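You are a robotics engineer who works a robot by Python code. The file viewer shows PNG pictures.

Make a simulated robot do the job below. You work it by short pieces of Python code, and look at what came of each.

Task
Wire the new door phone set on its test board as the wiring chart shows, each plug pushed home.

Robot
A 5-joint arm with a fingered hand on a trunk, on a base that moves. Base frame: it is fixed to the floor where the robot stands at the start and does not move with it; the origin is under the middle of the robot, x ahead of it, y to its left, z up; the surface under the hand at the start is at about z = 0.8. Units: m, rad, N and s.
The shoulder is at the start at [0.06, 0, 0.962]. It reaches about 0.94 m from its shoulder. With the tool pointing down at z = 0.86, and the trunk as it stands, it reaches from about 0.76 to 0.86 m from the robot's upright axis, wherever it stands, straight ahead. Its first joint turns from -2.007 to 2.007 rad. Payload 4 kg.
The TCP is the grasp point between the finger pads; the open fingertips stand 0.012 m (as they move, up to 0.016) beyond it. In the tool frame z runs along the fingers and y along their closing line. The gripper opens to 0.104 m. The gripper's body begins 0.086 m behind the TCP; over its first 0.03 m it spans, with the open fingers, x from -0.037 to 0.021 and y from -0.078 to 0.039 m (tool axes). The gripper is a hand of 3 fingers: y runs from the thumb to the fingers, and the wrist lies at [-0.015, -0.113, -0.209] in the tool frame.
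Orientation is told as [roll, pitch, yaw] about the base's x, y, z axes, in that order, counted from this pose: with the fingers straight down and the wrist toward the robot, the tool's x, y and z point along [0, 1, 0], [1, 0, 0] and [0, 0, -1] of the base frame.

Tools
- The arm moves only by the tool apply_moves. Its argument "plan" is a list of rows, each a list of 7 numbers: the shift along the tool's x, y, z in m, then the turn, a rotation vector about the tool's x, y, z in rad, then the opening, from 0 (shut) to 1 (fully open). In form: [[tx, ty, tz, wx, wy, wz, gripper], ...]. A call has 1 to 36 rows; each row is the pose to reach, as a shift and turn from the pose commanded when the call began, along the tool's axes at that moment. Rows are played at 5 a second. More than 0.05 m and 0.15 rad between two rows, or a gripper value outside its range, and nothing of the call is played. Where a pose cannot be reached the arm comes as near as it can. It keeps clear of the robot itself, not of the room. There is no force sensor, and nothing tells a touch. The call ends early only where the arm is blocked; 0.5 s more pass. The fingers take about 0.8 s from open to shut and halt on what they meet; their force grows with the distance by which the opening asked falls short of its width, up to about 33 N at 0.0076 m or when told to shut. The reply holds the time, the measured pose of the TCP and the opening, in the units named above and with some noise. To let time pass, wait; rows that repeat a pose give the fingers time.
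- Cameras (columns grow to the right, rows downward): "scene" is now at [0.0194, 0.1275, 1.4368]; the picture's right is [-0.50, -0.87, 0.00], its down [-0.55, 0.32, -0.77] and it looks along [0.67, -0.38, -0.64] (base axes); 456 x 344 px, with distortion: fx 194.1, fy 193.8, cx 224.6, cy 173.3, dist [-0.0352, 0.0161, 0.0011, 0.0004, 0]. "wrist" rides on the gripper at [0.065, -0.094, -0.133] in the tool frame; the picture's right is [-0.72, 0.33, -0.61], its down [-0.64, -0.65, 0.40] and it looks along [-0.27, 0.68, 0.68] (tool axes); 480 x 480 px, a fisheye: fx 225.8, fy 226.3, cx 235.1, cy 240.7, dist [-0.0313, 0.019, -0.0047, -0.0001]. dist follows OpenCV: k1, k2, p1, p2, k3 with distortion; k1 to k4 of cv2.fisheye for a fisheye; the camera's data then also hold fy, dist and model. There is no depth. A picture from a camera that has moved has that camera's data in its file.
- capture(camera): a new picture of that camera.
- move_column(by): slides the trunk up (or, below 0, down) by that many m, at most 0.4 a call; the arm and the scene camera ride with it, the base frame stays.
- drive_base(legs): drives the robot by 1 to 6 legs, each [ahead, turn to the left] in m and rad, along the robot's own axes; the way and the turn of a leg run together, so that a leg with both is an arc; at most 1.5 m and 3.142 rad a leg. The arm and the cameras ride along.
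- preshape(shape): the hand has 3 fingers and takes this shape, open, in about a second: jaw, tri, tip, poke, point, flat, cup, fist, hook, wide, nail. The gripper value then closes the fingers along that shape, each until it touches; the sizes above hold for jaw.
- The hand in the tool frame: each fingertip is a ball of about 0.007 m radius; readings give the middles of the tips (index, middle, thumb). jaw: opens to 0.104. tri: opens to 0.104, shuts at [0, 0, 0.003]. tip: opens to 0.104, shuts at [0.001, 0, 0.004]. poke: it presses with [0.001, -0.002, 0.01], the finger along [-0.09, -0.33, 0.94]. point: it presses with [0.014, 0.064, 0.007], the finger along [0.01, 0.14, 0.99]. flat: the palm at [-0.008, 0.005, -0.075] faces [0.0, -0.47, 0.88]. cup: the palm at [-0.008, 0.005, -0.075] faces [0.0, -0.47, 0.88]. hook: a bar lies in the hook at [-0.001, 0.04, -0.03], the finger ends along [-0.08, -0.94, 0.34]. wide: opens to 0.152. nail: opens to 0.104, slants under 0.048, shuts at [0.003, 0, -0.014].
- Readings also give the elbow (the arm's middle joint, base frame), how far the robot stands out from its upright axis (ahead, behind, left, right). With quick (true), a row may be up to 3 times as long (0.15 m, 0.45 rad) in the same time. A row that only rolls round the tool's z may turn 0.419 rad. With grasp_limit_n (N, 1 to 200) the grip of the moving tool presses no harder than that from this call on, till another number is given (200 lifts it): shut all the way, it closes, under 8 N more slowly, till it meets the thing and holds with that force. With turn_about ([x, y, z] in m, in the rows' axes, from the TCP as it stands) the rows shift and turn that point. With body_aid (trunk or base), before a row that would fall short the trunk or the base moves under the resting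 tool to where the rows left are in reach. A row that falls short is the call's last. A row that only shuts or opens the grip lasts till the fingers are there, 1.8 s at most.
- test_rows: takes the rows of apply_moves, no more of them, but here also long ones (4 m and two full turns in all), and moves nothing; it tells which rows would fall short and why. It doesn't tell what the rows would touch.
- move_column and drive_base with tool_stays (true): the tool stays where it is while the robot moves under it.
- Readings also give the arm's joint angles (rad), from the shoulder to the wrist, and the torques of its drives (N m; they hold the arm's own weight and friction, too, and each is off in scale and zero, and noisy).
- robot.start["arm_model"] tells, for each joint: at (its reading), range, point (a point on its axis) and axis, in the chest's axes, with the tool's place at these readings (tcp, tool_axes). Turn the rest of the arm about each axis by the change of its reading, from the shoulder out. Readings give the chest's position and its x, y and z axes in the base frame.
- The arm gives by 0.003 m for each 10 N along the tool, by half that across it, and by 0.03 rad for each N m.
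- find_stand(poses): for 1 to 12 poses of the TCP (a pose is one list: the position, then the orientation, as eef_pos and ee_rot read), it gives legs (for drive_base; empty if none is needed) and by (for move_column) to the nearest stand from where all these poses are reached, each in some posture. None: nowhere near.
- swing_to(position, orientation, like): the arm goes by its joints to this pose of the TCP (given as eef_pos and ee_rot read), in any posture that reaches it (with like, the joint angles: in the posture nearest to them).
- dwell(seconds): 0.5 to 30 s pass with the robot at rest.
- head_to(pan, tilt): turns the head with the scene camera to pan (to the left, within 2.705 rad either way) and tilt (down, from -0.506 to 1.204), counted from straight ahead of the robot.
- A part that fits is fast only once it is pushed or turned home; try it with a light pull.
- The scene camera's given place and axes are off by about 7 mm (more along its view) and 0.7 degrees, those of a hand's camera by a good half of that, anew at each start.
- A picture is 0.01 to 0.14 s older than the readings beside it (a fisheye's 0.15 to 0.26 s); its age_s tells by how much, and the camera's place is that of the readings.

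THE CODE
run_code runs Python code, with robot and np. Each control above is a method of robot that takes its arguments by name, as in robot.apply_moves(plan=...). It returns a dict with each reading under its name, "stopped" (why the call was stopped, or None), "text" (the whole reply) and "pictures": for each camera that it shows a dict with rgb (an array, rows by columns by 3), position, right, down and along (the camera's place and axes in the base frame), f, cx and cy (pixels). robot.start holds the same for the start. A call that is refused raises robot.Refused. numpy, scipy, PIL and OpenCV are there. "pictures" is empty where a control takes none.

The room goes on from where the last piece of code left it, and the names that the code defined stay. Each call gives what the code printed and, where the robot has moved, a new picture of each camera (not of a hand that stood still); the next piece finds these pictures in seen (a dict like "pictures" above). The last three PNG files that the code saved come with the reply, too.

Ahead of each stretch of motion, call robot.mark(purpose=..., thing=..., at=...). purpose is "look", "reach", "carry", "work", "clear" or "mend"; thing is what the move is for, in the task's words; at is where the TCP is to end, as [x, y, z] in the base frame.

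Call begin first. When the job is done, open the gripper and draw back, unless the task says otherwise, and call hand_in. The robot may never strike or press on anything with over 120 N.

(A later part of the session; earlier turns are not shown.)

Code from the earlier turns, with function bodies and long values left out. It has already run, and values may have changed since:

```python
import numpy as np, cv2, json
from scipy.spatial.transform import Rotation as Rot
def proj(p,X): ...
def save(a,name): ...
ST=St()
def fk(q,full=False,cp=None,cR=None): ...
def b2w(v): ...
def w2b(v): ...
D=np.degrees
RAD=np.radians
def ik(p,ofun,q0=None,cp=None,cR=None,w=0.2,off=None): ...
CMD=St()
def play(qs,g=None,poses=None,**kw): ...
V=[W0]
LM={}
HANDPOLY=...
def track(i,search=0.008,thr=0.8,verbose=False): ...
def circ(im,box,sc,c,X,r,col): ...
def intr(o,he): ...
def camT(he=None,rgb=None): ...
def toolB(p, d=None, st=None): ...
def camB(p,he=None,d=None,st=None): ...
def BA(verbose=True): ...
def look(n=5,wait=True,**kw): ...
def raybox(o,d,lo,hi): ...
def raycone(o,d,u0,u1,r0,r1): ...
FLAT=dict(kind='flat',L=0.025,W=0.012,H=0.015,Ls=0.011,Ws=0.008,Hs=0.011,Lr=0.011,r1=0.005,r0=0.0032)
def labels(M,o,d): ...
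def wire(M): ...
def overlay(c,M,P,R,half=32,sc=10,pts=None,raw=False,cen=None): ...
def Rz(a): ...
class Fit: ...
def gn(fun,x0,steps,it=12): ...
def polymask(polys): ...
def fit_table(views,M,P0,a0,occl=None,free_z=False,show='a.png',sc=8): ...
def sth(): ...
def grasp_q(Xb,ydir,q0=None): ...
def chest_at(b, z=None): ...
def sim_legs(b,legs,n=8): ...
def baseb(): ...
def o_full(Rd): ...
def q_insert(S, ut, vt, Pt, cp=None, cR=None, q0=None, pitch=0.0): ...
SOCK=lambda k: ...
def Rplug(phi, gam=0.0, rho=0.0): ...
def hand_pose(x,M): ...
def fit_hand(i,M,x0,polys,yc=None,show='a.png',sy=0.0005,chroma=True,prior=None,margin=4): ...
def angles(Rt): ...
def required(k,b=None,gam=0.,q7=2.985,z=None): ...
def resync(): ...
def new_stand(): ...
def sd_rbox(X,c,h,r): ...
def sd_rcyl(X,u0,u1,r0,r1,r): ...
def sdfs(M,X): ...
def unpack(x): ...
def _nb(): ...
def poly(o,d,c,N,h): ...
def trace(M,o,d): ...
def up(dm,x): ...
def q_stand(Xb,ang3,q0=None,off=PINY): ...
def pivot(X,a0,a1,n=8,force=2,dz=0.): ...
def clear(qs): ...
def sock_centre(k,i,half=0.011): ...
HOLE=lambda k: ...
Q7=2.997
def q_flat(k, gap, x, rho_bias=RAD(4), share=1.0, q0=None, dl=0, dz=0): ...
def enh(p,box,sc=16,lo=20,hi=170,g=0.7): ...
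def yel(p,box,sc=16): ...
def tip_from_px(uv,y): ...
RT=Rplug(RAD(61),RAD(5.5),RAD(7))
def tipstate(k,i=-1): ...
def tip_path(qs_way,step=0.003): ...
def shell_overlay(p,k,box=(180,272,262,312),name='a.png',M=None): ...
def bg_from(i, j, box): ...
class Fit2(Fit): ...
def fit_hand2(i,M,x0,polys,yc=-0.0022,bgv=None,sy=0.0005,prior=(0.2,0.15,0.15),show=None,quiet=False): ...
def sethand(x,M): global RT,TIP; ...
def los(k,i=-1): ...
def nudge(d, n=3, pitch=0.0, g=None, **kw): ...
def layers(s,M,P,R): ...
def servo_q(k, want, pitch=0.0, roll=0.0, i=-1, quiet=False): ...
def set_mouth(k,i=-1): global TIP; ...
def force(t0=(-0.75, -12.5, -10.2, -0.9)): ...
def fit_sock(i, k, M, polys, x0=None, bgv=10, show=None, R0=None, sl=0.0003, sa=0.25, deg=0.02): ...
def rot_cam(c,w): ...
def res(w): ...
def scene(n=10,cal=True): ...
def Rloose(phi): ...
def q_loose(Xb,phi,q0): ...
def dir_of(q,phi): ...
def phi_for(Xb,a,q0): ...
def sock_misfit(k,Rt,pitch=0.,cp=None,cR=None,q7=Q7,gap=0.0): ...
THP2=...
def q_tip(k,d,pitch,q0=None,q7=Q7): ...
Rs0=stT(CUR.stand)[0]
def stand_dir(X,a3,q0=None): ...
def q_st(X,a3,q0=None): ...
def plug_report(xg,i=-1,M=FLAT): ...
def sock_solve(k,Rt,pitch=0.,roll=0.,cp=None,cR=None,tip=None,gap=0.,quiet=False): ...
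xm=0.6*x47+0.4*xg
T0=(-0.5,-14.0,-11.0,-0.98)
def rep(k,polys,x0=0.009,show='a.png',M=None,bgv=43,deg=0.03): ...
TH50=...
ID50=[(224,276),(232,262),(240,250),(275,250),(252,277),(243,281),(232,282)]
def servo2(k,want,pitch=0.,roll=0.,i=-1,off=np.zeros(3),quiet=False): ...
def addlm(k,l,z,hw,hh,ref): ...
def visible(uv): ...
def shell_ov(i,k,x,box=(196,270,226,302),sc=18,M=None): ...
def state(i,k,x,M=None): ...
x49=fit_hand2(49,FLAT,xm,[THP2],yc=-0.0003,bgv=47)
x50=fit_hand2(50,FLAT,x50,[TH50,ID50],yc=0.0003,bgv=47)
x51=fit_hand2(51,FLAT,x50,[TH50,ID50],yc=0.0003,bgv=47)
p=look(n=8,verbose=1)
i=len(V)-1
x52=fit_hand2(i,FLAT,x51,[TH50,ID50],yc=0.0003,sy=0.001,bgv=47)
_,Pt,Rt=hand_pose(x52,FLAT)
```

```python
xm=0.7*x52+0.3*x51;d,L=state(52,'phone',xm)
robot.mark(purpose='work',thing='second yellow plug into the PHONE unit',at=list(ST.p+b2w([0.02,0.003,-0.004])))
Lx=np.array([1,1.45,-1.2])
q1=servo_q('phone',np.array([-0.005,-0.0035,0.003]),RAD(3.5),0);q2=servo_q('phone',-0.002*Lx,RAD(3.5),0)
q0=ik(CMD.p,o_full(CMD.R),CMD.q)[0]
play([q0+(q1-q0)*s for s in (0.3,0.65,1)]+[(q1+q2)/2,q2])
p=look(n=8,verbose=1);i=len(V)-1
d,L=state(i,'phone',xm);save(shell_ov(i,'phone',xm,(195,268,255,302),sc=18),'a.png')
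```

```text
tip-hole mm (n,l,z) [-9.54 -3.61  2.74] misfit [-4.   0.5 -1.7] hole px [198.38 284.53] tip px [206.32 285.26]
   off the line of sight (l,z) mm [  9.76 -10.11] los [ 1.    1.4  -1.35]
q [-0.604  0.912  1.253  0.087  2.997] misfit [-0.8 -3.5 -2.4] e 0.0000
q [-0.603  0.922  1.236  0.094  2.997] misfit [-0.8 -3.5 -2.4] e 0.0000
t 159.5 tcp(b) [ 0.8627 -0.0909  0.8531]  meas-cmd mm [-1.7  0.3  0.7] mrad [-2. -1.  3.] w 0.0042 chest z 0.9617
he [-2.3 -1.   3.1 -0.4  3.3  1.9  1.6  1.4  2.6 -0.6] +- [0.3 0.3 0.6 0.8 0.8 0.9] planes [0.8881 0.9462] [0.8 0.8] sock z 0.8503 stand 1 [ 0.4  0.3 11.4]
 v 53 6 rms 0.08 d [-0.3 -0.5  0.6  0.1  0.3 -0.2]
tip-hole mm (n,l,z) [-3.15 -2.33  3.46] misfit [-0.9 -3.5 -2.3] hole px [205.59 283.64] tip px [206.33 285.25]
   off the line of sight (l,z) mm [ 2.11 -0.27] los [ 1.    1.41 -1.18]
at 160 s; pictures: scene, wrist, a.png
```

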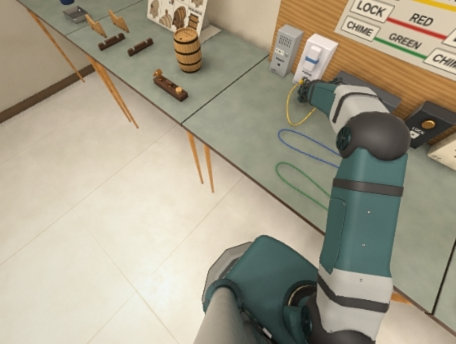

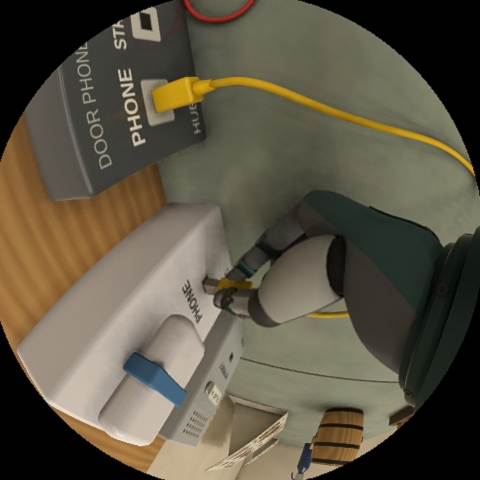

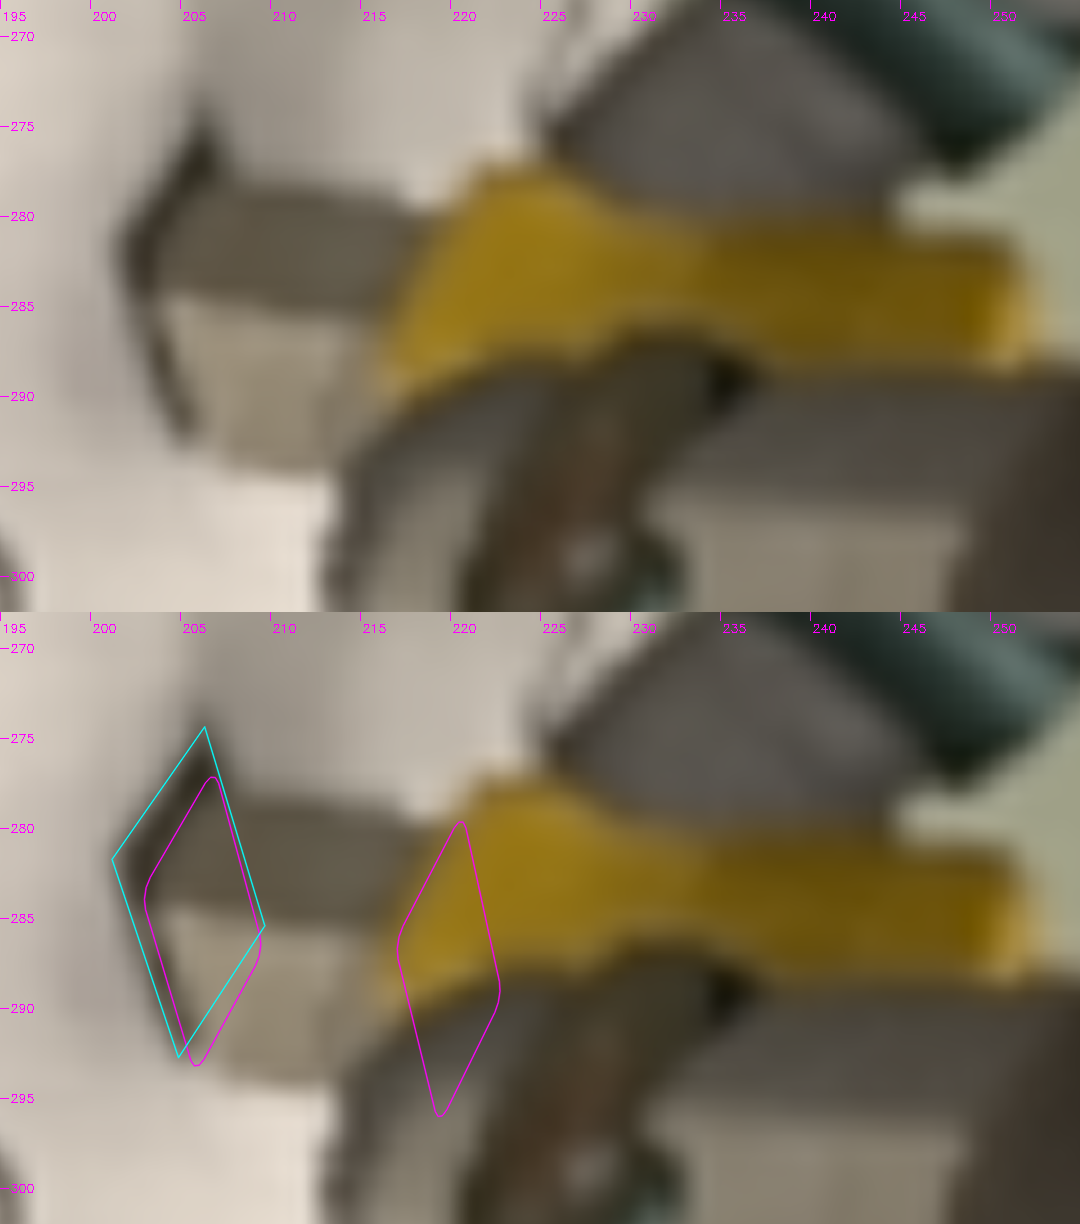

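```python
nudge([[0.0014,0.0004,-0.0014],[0.003,0.0014,-0.0032]])
p=look(n=8,verbose=1,free=False);i=len(V)-1;print(force(T0))
d,L=state(i,'phone',xm);save(shell_ov(i,'phone',xm,(195,268,255,302),sc=18),'a.png')
```

```text
t 160.9 tcp(b) [ 0.8668 -0.089   0.85  ]  meas-cmd mm [-0.6  0.8  0.8] mrad [-1.  0.  0.] w 0.0042 chest z 0.9617
he [-2.3 -1.   3.1 -0.5  3.3  2.   1.6  1.4  2.6 -0.6] +- [0.3 0.3 0.6 0.8 0.8 0.9] planes [0.8881 0.9462] [0.8 0.8] sock z 0.8503 stand 1 [ 0.5  0.3 11.5]
 v 54 5 rms 0.04 d [ 0.1 -0.1 -0.  -1.   1.4 -0.1]
[-1.1  0.   0.6]
tip-hole mm (n,l,z) [ 0.92 -0.27 -0.11] misfit [-0.9 -3.5 -2.3] hole px [207.33 285.8 ] tip px [206.33 285.25]
   off the line of sight (l,z) mm [-1.61  1.  ] los [ 1.    1.46 -1.2 ]
at 161 s; pictures: scene, wrist, a.png
```

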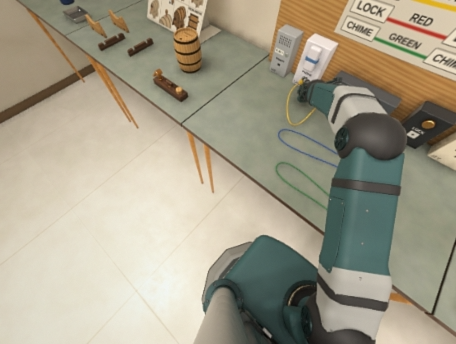

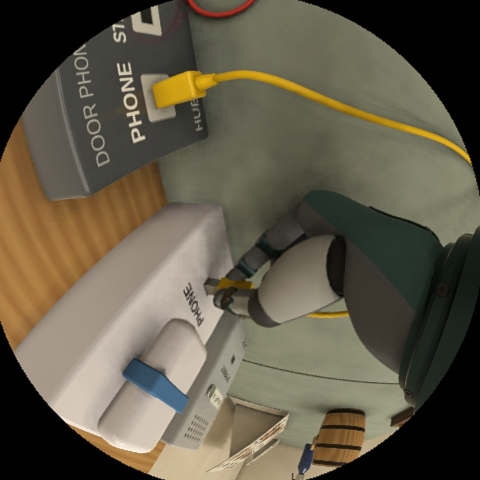

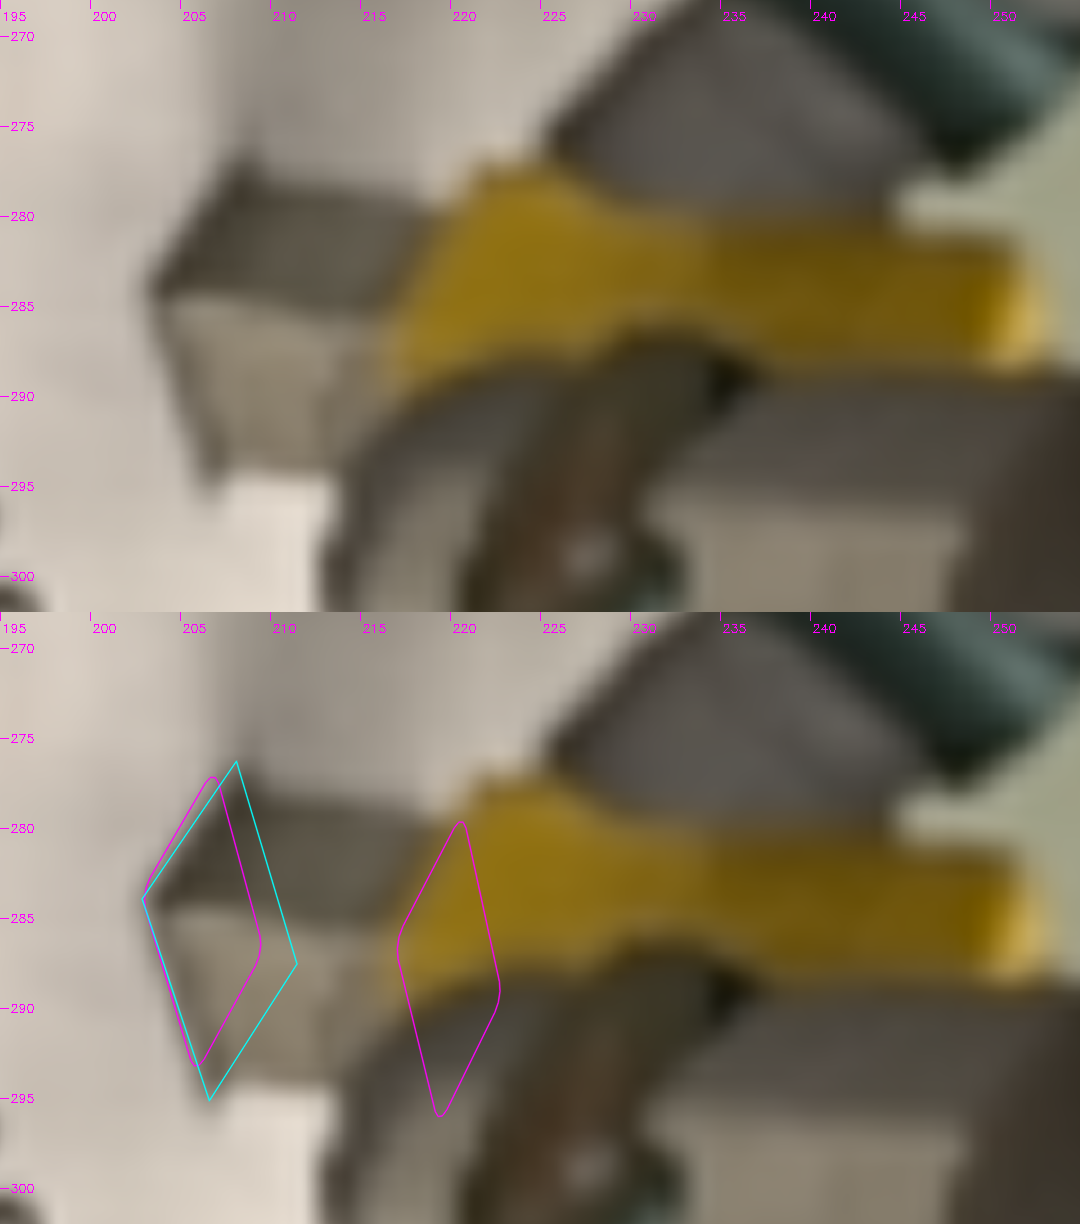

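```python
nudge([0.004,0.0,0.0001],3)
p=look(n=8,verbose=1,free=False);i=len(V)-1;print(force(T0))
d,L=state(i,'phone',xm);save(shell_ov(i,'phone',xm,(195,268,262,302),sc=18),'a.png')
```

```text
t 162.5 tcp(b) [ 0.8707 -0.0891  0.8489]  meas-cmd mm [-0.8  0.6 -0.4] mrad [-2. -2.  1.] w 0.0046 chest z 0.9617
he [-2.3 -1.   3.1 -0.5  3.3  2.   1.6  1.4  2.6 -0.6] +- [0.3 0.3 0.6 0.8 0.8 0.9] planes [0.8881 0.9463] [0.8 0.8] sock z 0.8503 stand 1 [ 0.5  0.3 11.4]
 v 55 4 rms 0.02 d [ 0.3 -0.6  0.2 -0.1 -1.1 -0.4]
[1.1 0.2 0.5]
tip-hole mm (n,l,z) [ 4.47 -0.39 -0.57] misfit [-1.  -3.7 -2.4] hole px [210.94 287.15] tip px [206.34 285.25]
   off the line of sight (l,z) mm [-7.1   4.96] los [ 1.    1.5  -1.24]
at 163 s; pictures: scene, wrist, a.png
```

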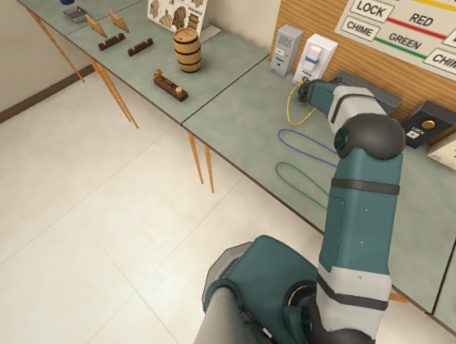

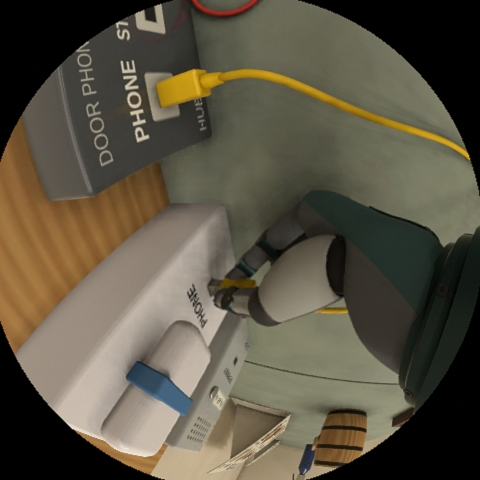

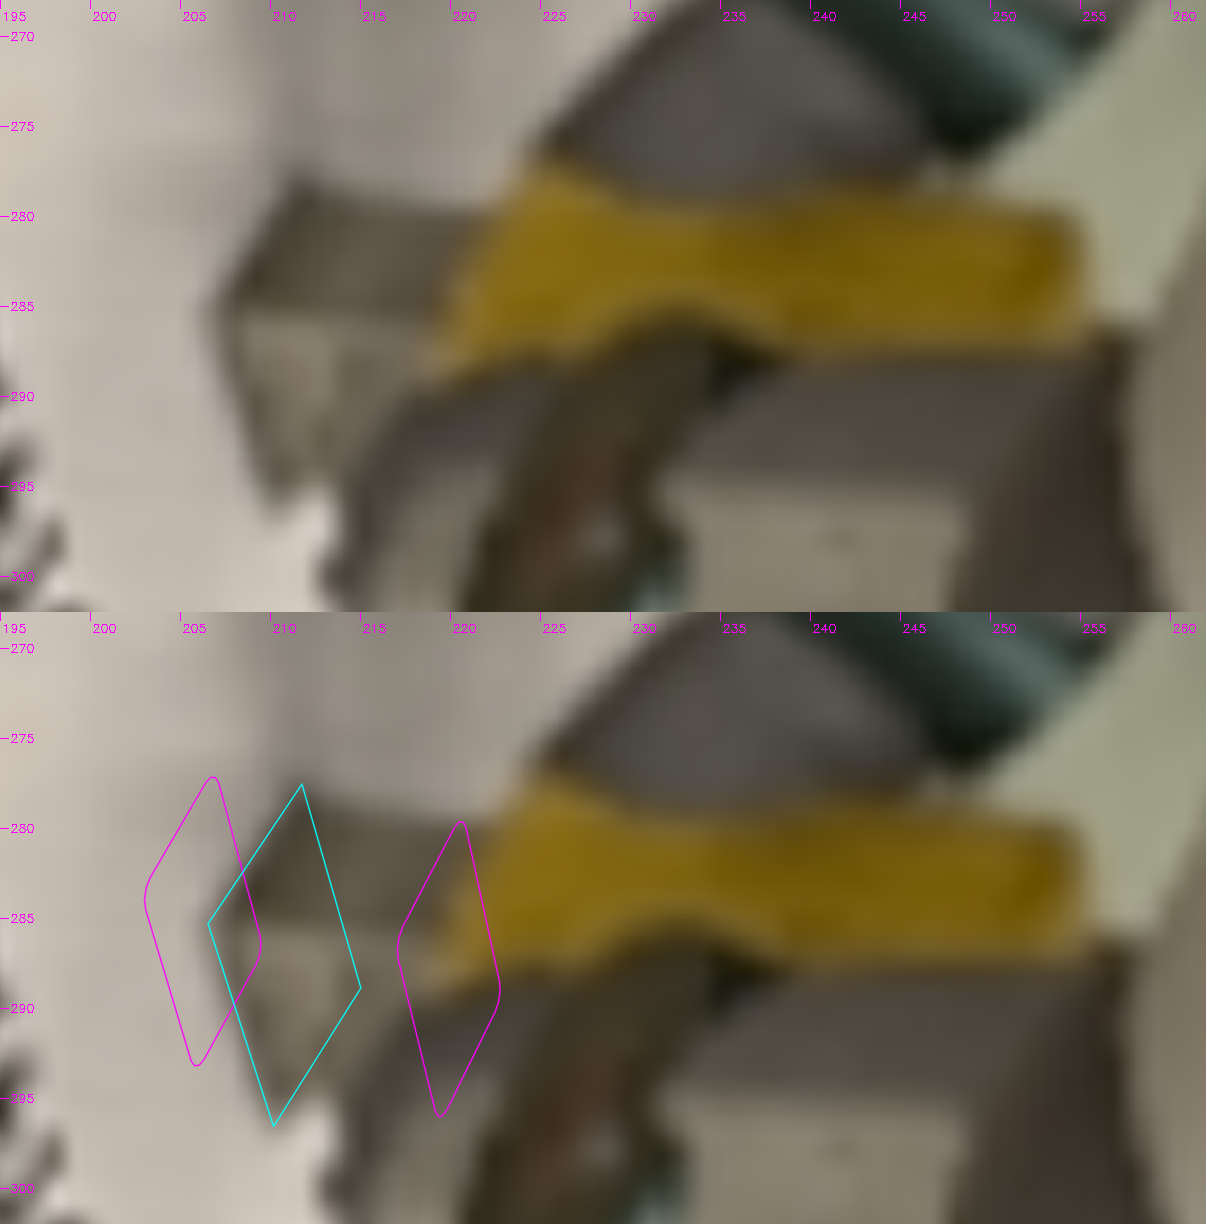

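```python
TH55=[(210,302),(213,292),(220,287),(232,283),(240,286),(256,285),(260,275),(266,268),(300,270),(300,340),(245,325),(220,314)]
ID55=[(223,276),(232,262),(240,250),(275,250),(252,276),(246,279),(232,281)]
for dg in (0.01,0.05):
    x=fit_sock(55,'phone',FLAT,[TH55,ID55],x0=[0.002,0,0,0,-0.08,-0.03],bgv=47,deg=dg,show='a.png')
print(V[55]['tips']);tp,tR=toolB(V[55]);print(((tp+V[55]['tips'][[0,2]]@tR.T-HOLE('phone'))*1e3).round(1))
for i in range(22,29):
    tp,tR=toolB(V[i]);print(i,((tp+V[i]['tips'][[0,2]]@tR.T-HOLE('hP'))*1e3).round(1).ravel(),(w2b(V[i]['cp']-V[i]['tp'])*1e3).round(1))
box=(188,268,262,308)
ims=[enh(V[i],box,sc=6,hi=230) for i in range(23,29)]
save(np.vstack([np.hstack(ims[j:j+3]) for j in (0,3)]),'b.png')
```

```text
v 55 depth 0.9 off l,z [-0.1 -0.5] roll,pitch(+down),yaw [-5.4 -3.3  2.7] rms 0.54 pinch in plug [-4.   1.2  0.4] pinch-hole [-15.1  -1.2  -0.1]
v 55 depth 0.8 off l,z [-0.1 -0.5] roll,pitch(+down),yaw [-4.7 -2.8  3.2] rms 0.54 pinch in plug [-3.9  1.1  0.2] pinch-hole [-15.1  -1.2  -0.1]
[[ 0.0013  0.0091  0.0038]
 [-0.009  -0.0033 -0.0541]
 [ 0.001  -0.01    0.0025]]
[[-14.3  -3.2 -10.6]
 [-16.2  -1.6   8.4]]
22 [-27.6  -6.2 -11.7 -30.   -5.2  11.5] [-1.2  0.7  0.7]
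23 [-24.6  -5.2 -13.9 -27.3  -2.8   9.8] [ 0.5 -0.2  1.6]
24 [-23.   -7.3 -14.  -25.8  -4.8   9.6] [ 0.5  0.1 -0.4]
25 [-19.5  -7.2 -14.5 -23.4  -4.9   8.6] [ 2.3 -0.9 -0.6]
26 [-19.6  -7.4 -12.1 -20.6  -4.8   9.6] [2.5 0.4 0.6]
27 [-19.1  -4.9 -12.3 -20.1  -1.6   8.8] [1.9 0.9 1.5]
28 [-16.1  -5.2 -11.2 -18.4  -2.6   8.7] [ 4.4 -0.3  0.7]
at 163 s; pictures: a.png, b.png
```

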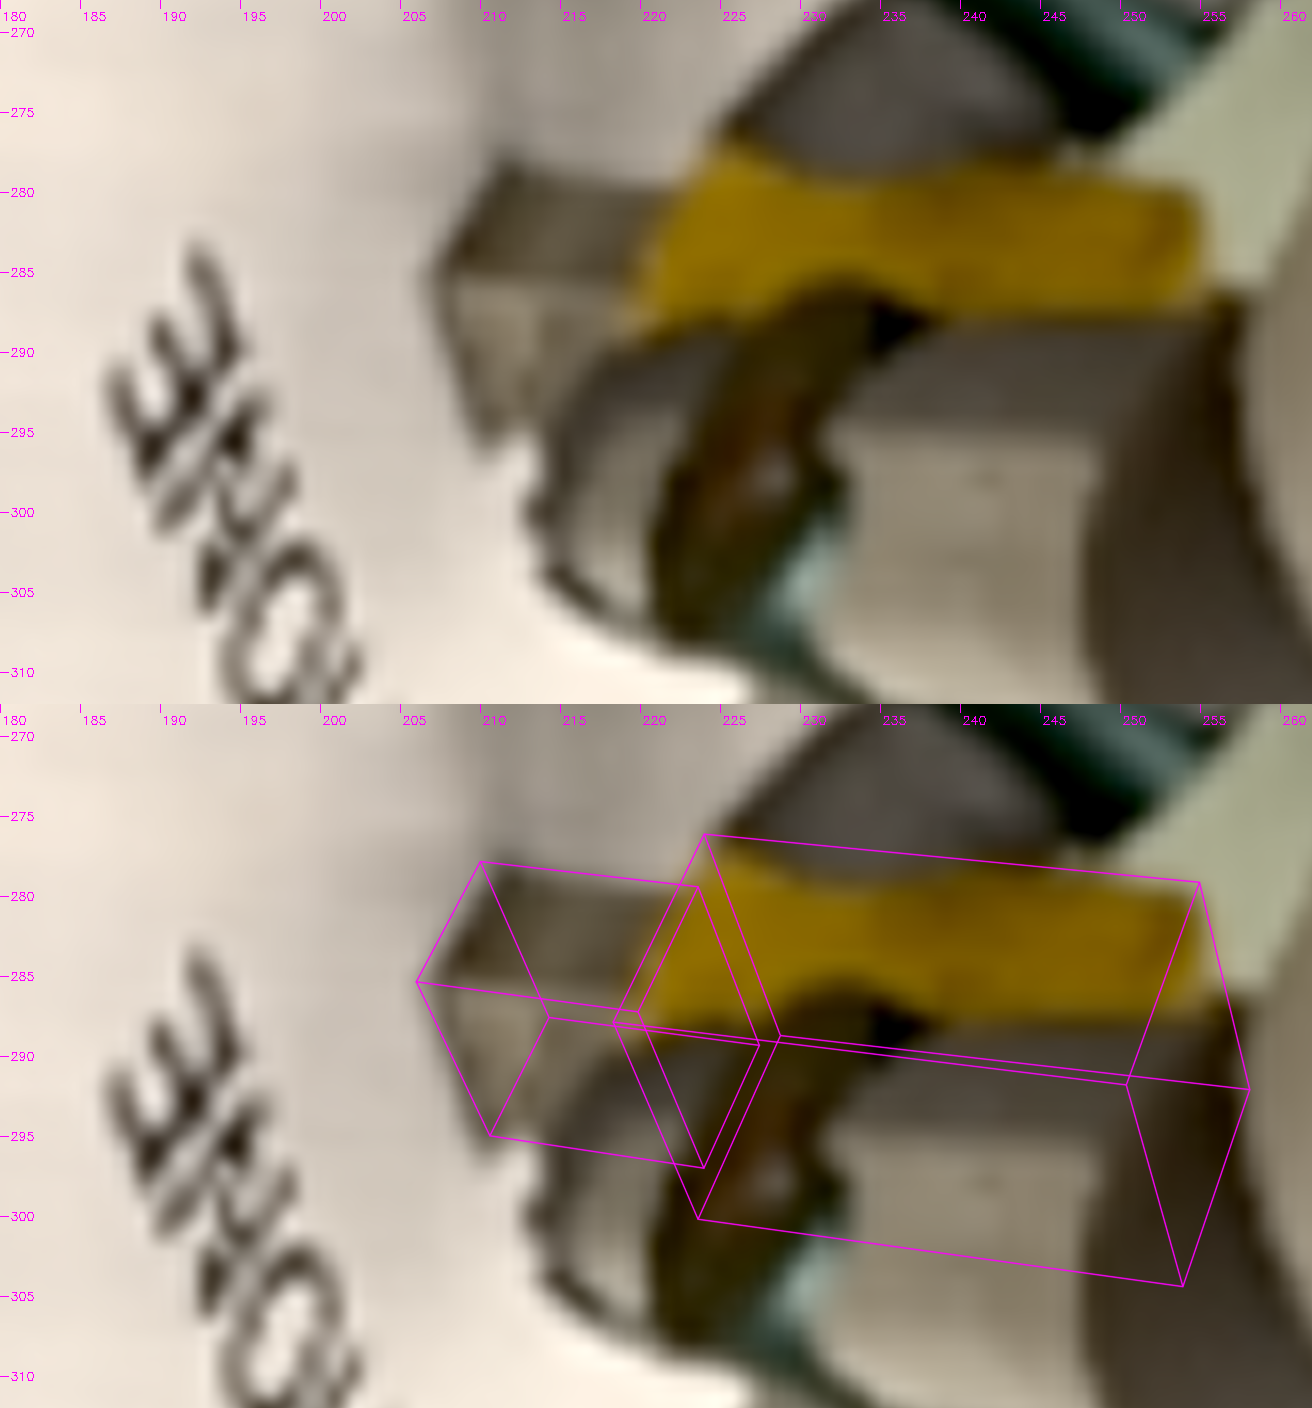

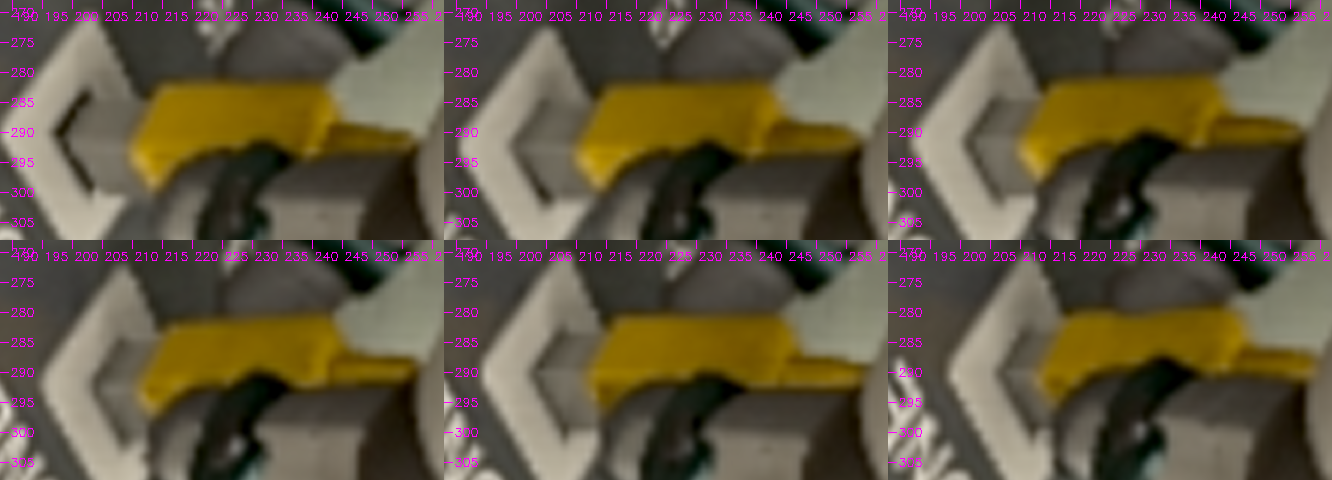

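```python
tp,tR=toolB(V[55]);TIP=tR.T@(HOLE('phone')+np.array([0.0008,0,-0.0004])-tp);print(TIP)
q0=ik(CMD.p,o_full(CMD.R),CMD.q)[0];P,R=fk(q0);pz=(R@RT[:,0])[2]
q,e=ik(P+R@TIP,lambda R,q:[q[4]-Q7,(R@RT[:,0])[2]-pz-RAD(4)],q0,off=TIP);clear([q0,q])
print(D(Rot.from_matrix(Rs0@fk(q)[1]@R.T@Rs0.T).as_rotvec()))
play([q0+(q-q0)*s for s in (0.25,0.5,0.75,1)])
p=look(n=8,verbose=1,free=False);i=len(V)-1;print(force(T0))
x=fit_sock(i,'phone',FLAT,[TH55,ID55],x0=[0.002,0,0,-0.03,-0.1,0.03],bgv=47,deg=0.02,show='a.png')
```

```text
[ 0.00928244 -0.00082363  0.01720621]
over bench mm [7. 0.] to face mm [8. 8.]
[ 2.69856766e+00 -4.15417306e+00  3.42829575e-03]
t 164.1 tcp(b) [ 0.8704 -0.0896  0.8466]  meas-cmd mm [-1.2  0.1 -1.2] mrad [ 1.  2. -0.] w 0.0026 chest z 0.9617
he [-2.3 -1.   3.1 -0.5  3.3  2.   1.7  1.3  2.7 -0.6] +- [0.3 0.3 0.6 0.8 0.8 0.9] planes [0.8881 0.9463] [0.8 0.8] sock z 0.8503 stand 1 [ 0.5  0.3 11.5]
 v 56 6 rms 0.10 d [ 0.3  0.3  0.6 -0.2  0.8 -0.4]
[ 1.4  1.2 -0. ]
v 56 depth 1.1 off l,z [-0.1 -0.7] roll,pitch(+down),yaw [-3.9 -6.3  4.5] rms 0.49 pinch in plug [-4.   1.6  0.3] pinch-hole [-14.9  -1.5  -0.7]
at 165 s; pictures: scene, wrist, a.png
```

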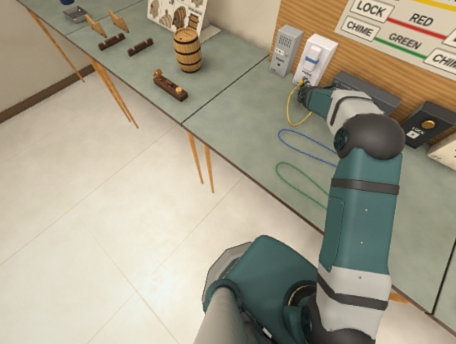

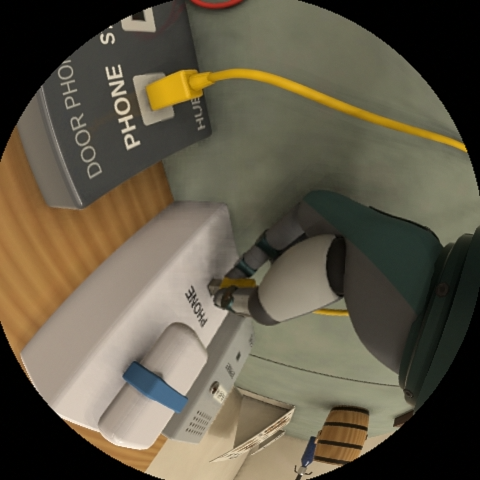

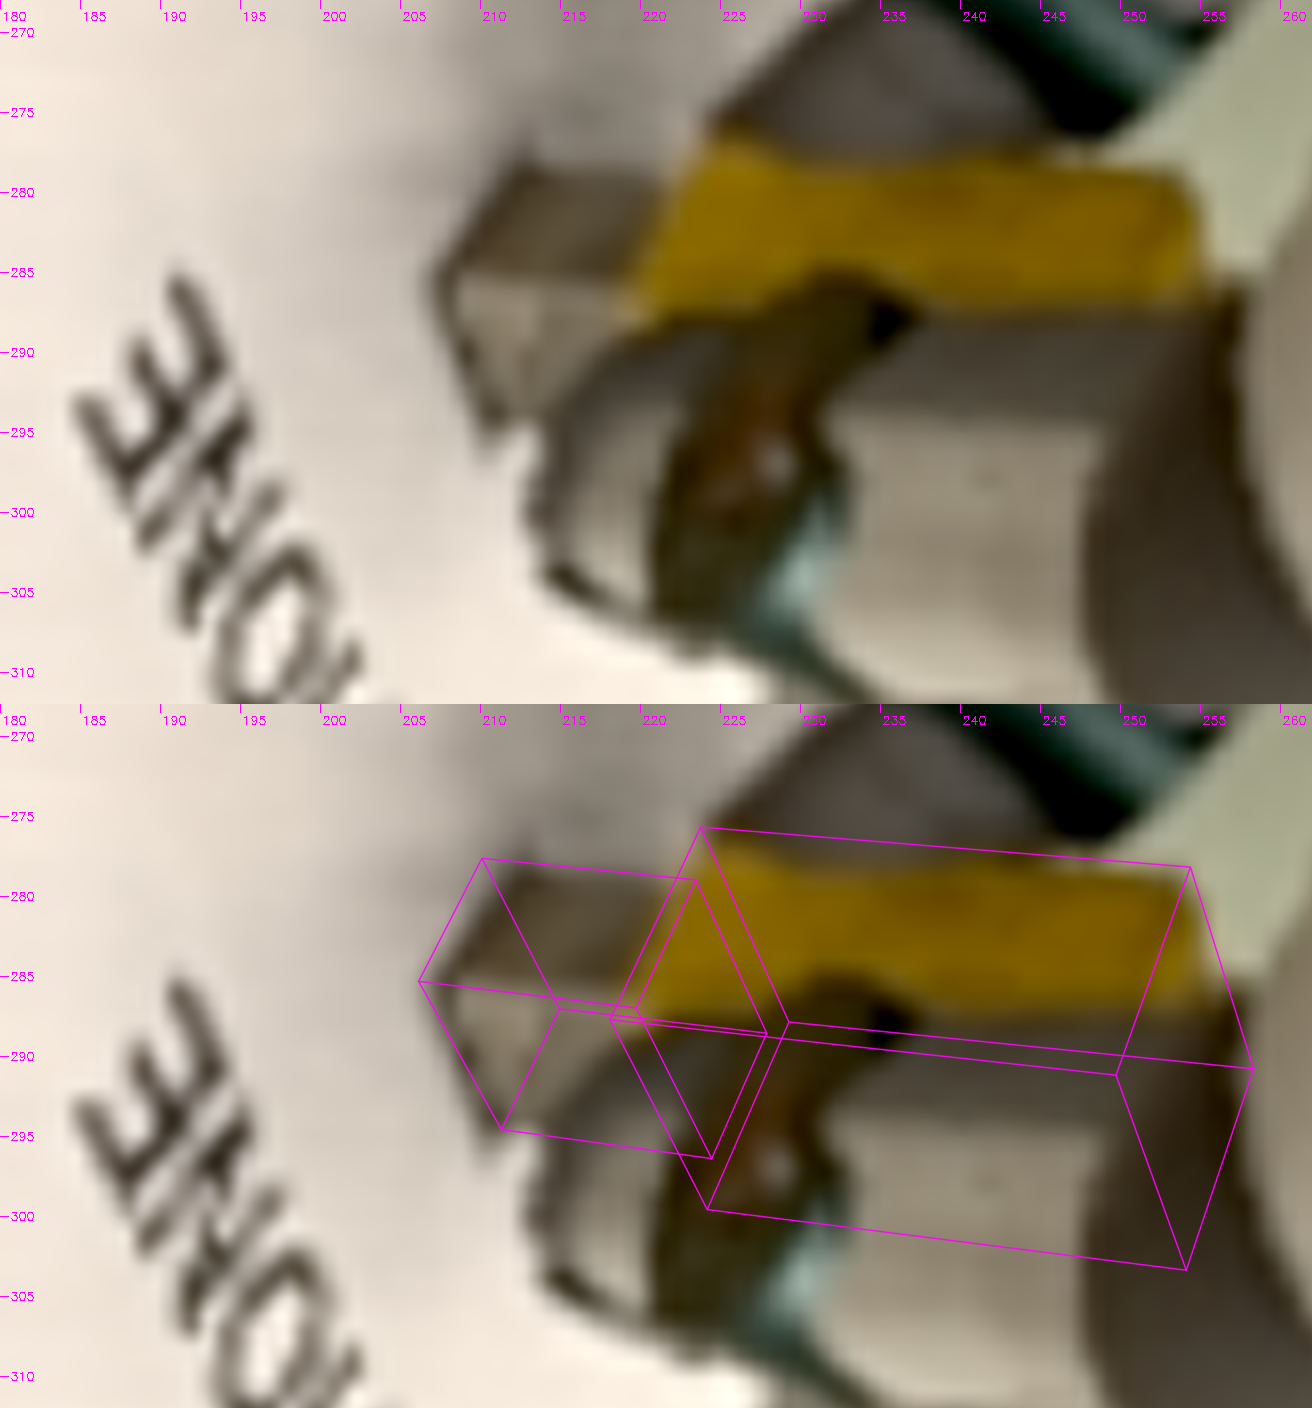

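```python
print(V[-1]['tips'])
q0=ik(CMD.p,o_full(CMD.R),CMD.q)[0]
play([q0,q0],[0,0],grasp_limit_n=12)
p=look(n=8,verbose=0,free=False);i=len(V)-1;print(force(T0),p['tips'],p['width'])
x=fit_sock(i,'phone',FLAT,[TH55,ID55],x0=[0.001,0,0,-0.03,-0.1,0.03],bgv=47,deg=0.02,show='a.png')
```

```text
[[ 0.0014  0.01    0.0038]
 [-0.009  -0.0033 -0.0541]
 [ 0.0017 -0.0098  0.0034]]
t 165.4 tcp(b) [ 0.8704 -0.0896  0.8465]  meas-cmd mm [-1.2  0.1 -1.3] mrad [-0.  1.  1.] w 0.0011 chest z 0.9617
[0.7 0.3 0.6] [[ 0.0007  0.0093  0.0047]
 [-0.008  -0.0032 -0.0566]
 [ 0.0017 -0.0098  0.0034]] 0.0008
v 57 depth 1.4 off l,z [-0.  -0.7] roll,pitch(+down),yaw [-3.4 -6.1  4.2] rms 0.54 pinch in plug [-4.5  1.5  0.4] pinch-hole [-15.   -1.5  -0.7]
at 166 s; pictures: scene, wrist, a.png
```

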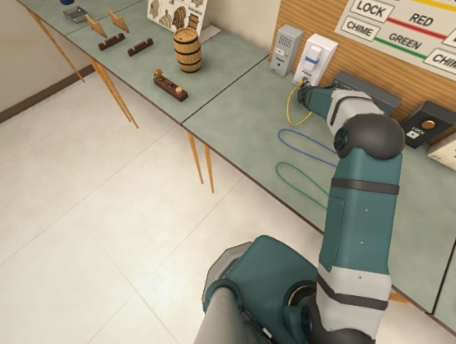

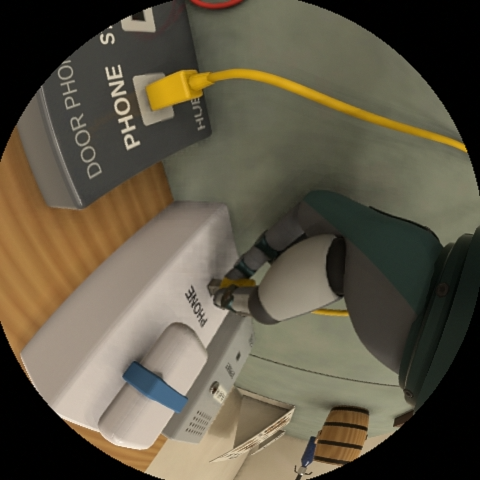

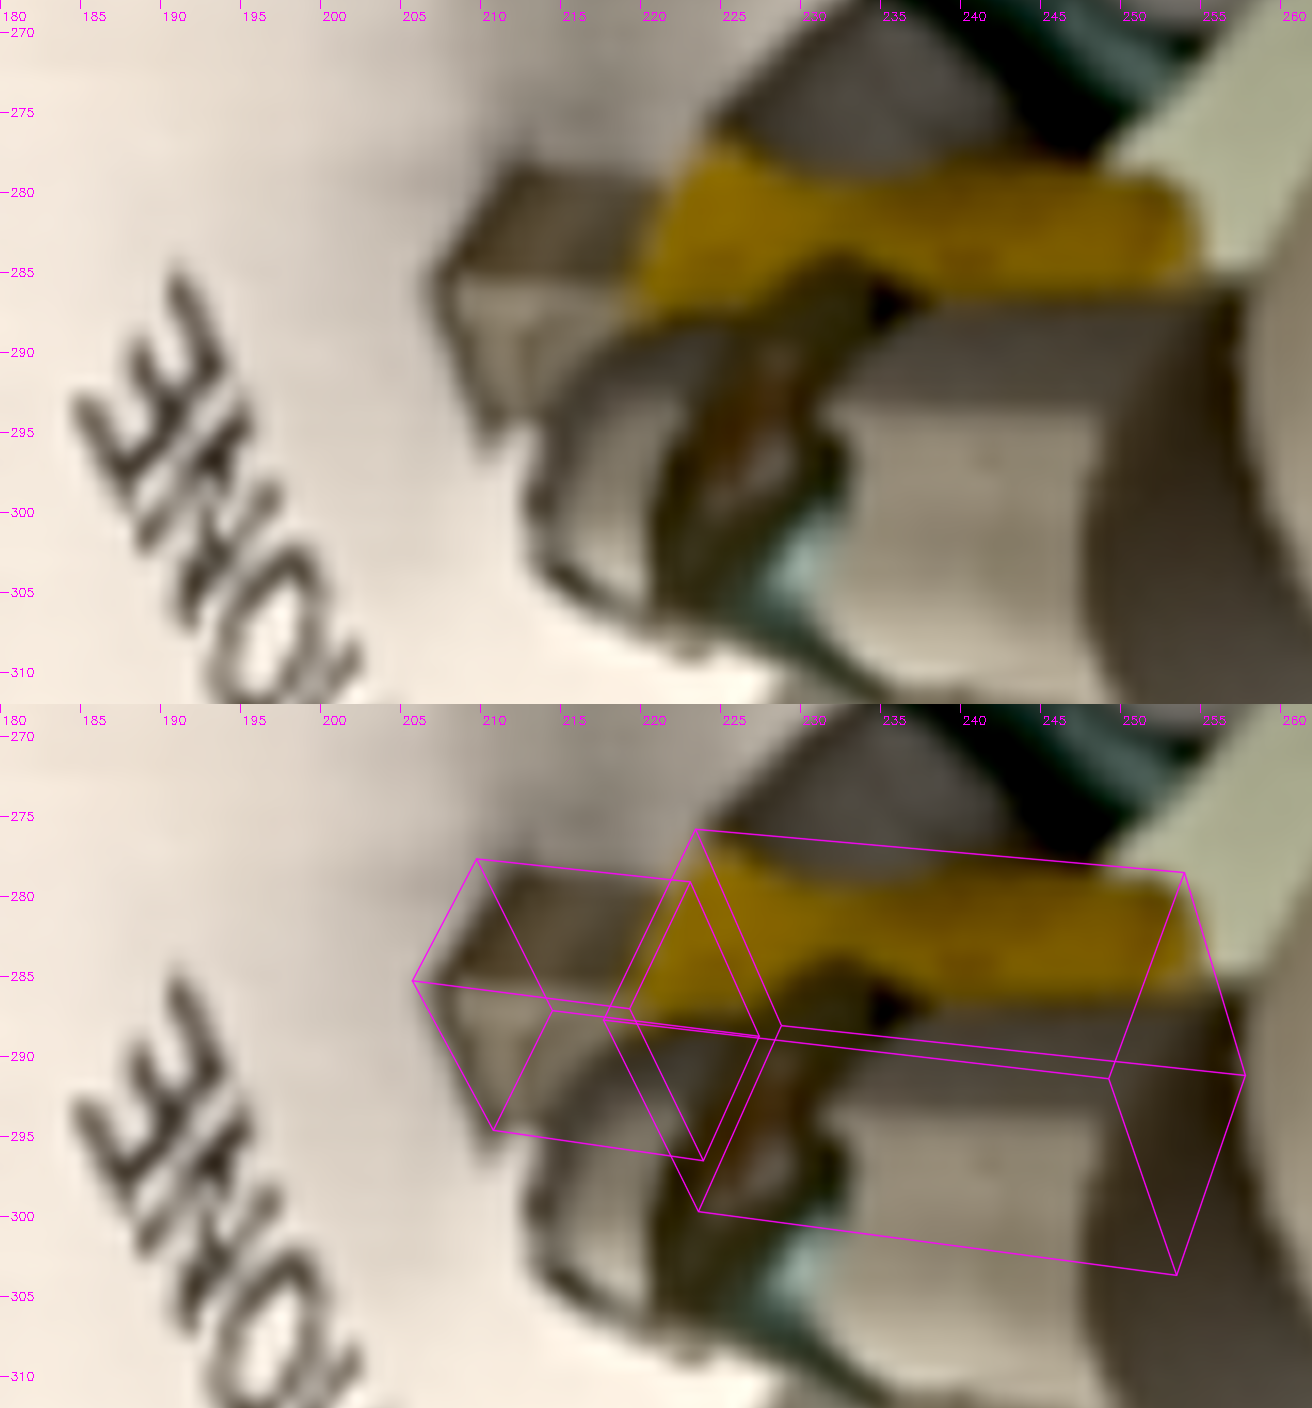

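```python
nudge([[0.0008,0.0001,0.0004],[0.0017,0.0001,0.0008],[0.0026,0.0,0.001]])
p=look(n=8,verbose=0,free=False);i=len(V)-1;print(force(T0),p['tips'],p['width'])
x=fit_sock(i,'phone',FLAT,[TH55,ID55],x0=[0.003,0,0,-0.03,-0.1,0.03],bgv=47,deg=0.02,show='a.png')
```

```text
t 166.9 tcp(b) [ 0.8729 -0.0884  0.8477]  meas-cmd mm [-1.3  1.2 -1.1] mrad [-2.  2.  4.] w 0.0036 chest z 0.9617
[ 3.2  0.9 -0.3] [[ 0.0019  0.0097  0.0044]
 [-0.0078 -0.0019 -0.0592]
 [ 0.0034 -0.0084  0.0028]] 0.0035
v 58 depth 3.9 off l,z [-0.1 -0.1] roll,pitch(+down),yaw [ 8.4 -7.5  5.2] rms 0.46 pinch in plug [-4.4  1.7 -0.1] pinch-hole [-12.6  -1.2  -0.2]
at 167 s; pictures: scene, wrist, a.png
```

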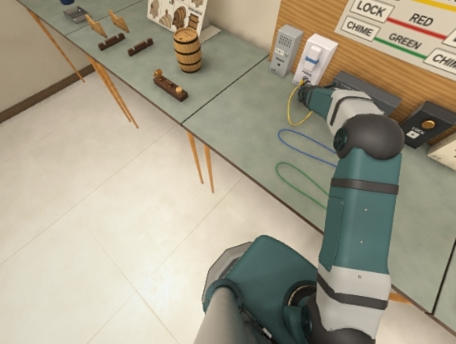

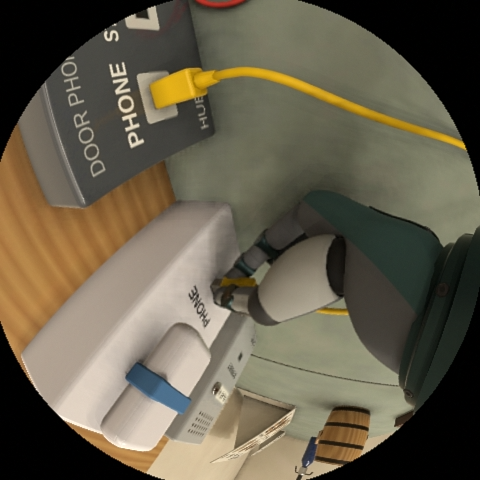

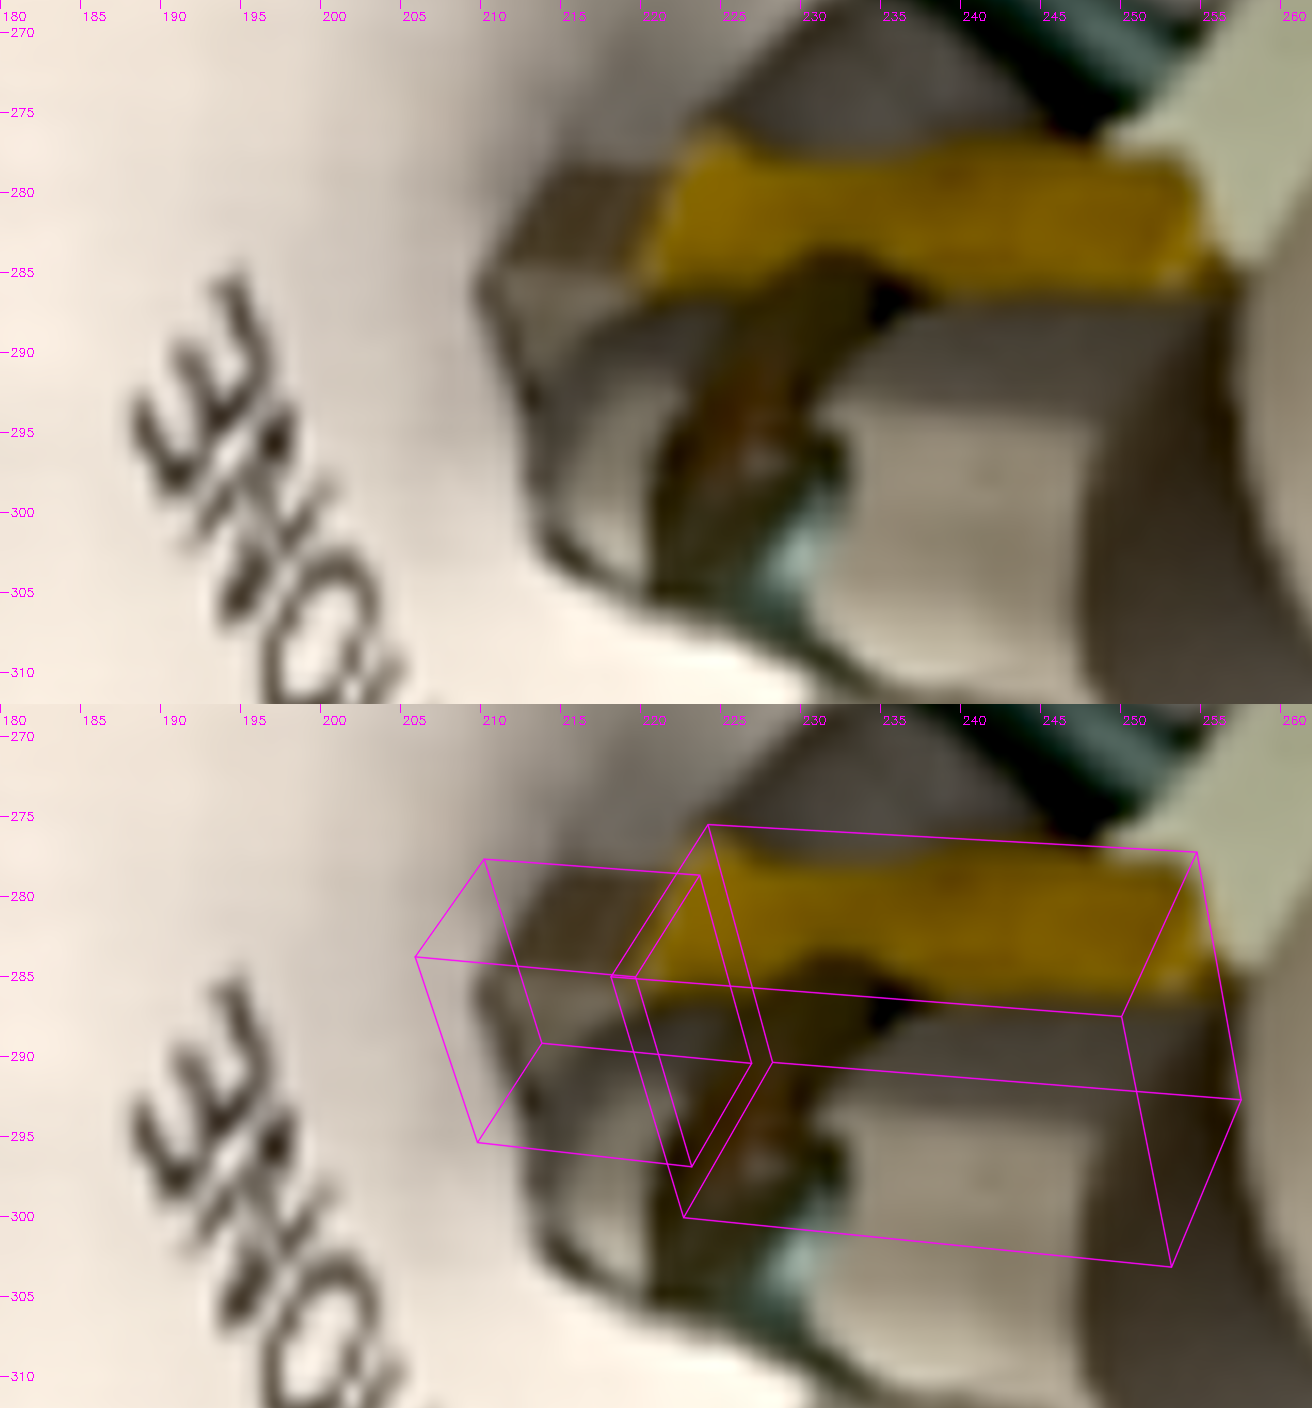

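```python
tp,tR=toolB(V[-1]);TIP=tR.T@(HOLE('phone')+np.array([0.002,0,0])-tp)
nudge([0.0035,0.0,0.0007],4,pitch=RAD(-4))
p=look(n=8,verbose=0,free=False);i=len(V)-1;print(force(T0),p['tips'],p['width'])
x=fit_sock(i,'phone',FLAT,[TH55,ID55],x0=[0.007,0,0,0,-0.05,0.03],bgv=47,deg=0.02,show='a.png')
```

```text
t 168.4 tcp(b) [ 0.8745 -0.0887  0.849 ]  meas-cmd mm [-3.   1.  -1.9] mrad [ 3. -2.  1.] w 0.0035 chest z 0.9617
[5.9 0.8 0.2] [[ 0.0019  0.0097  0.0044]
 [-0.0078 -0.0019 -0.0592]
 [ 0.0034 -0.0084  0.0028]] 0.0035
v 59 depth 5.5 off l,z [ 0.1 -0. ] roll,pitch(+down),yaw [ 4.5 -4.9  4.1] rms 0.58 pinch in plug [-4.3  2.4  0.4] pinch-hole [-10.9  -1.3   1.4]
at 169 s; pictures: scene, wrist, a.png
```

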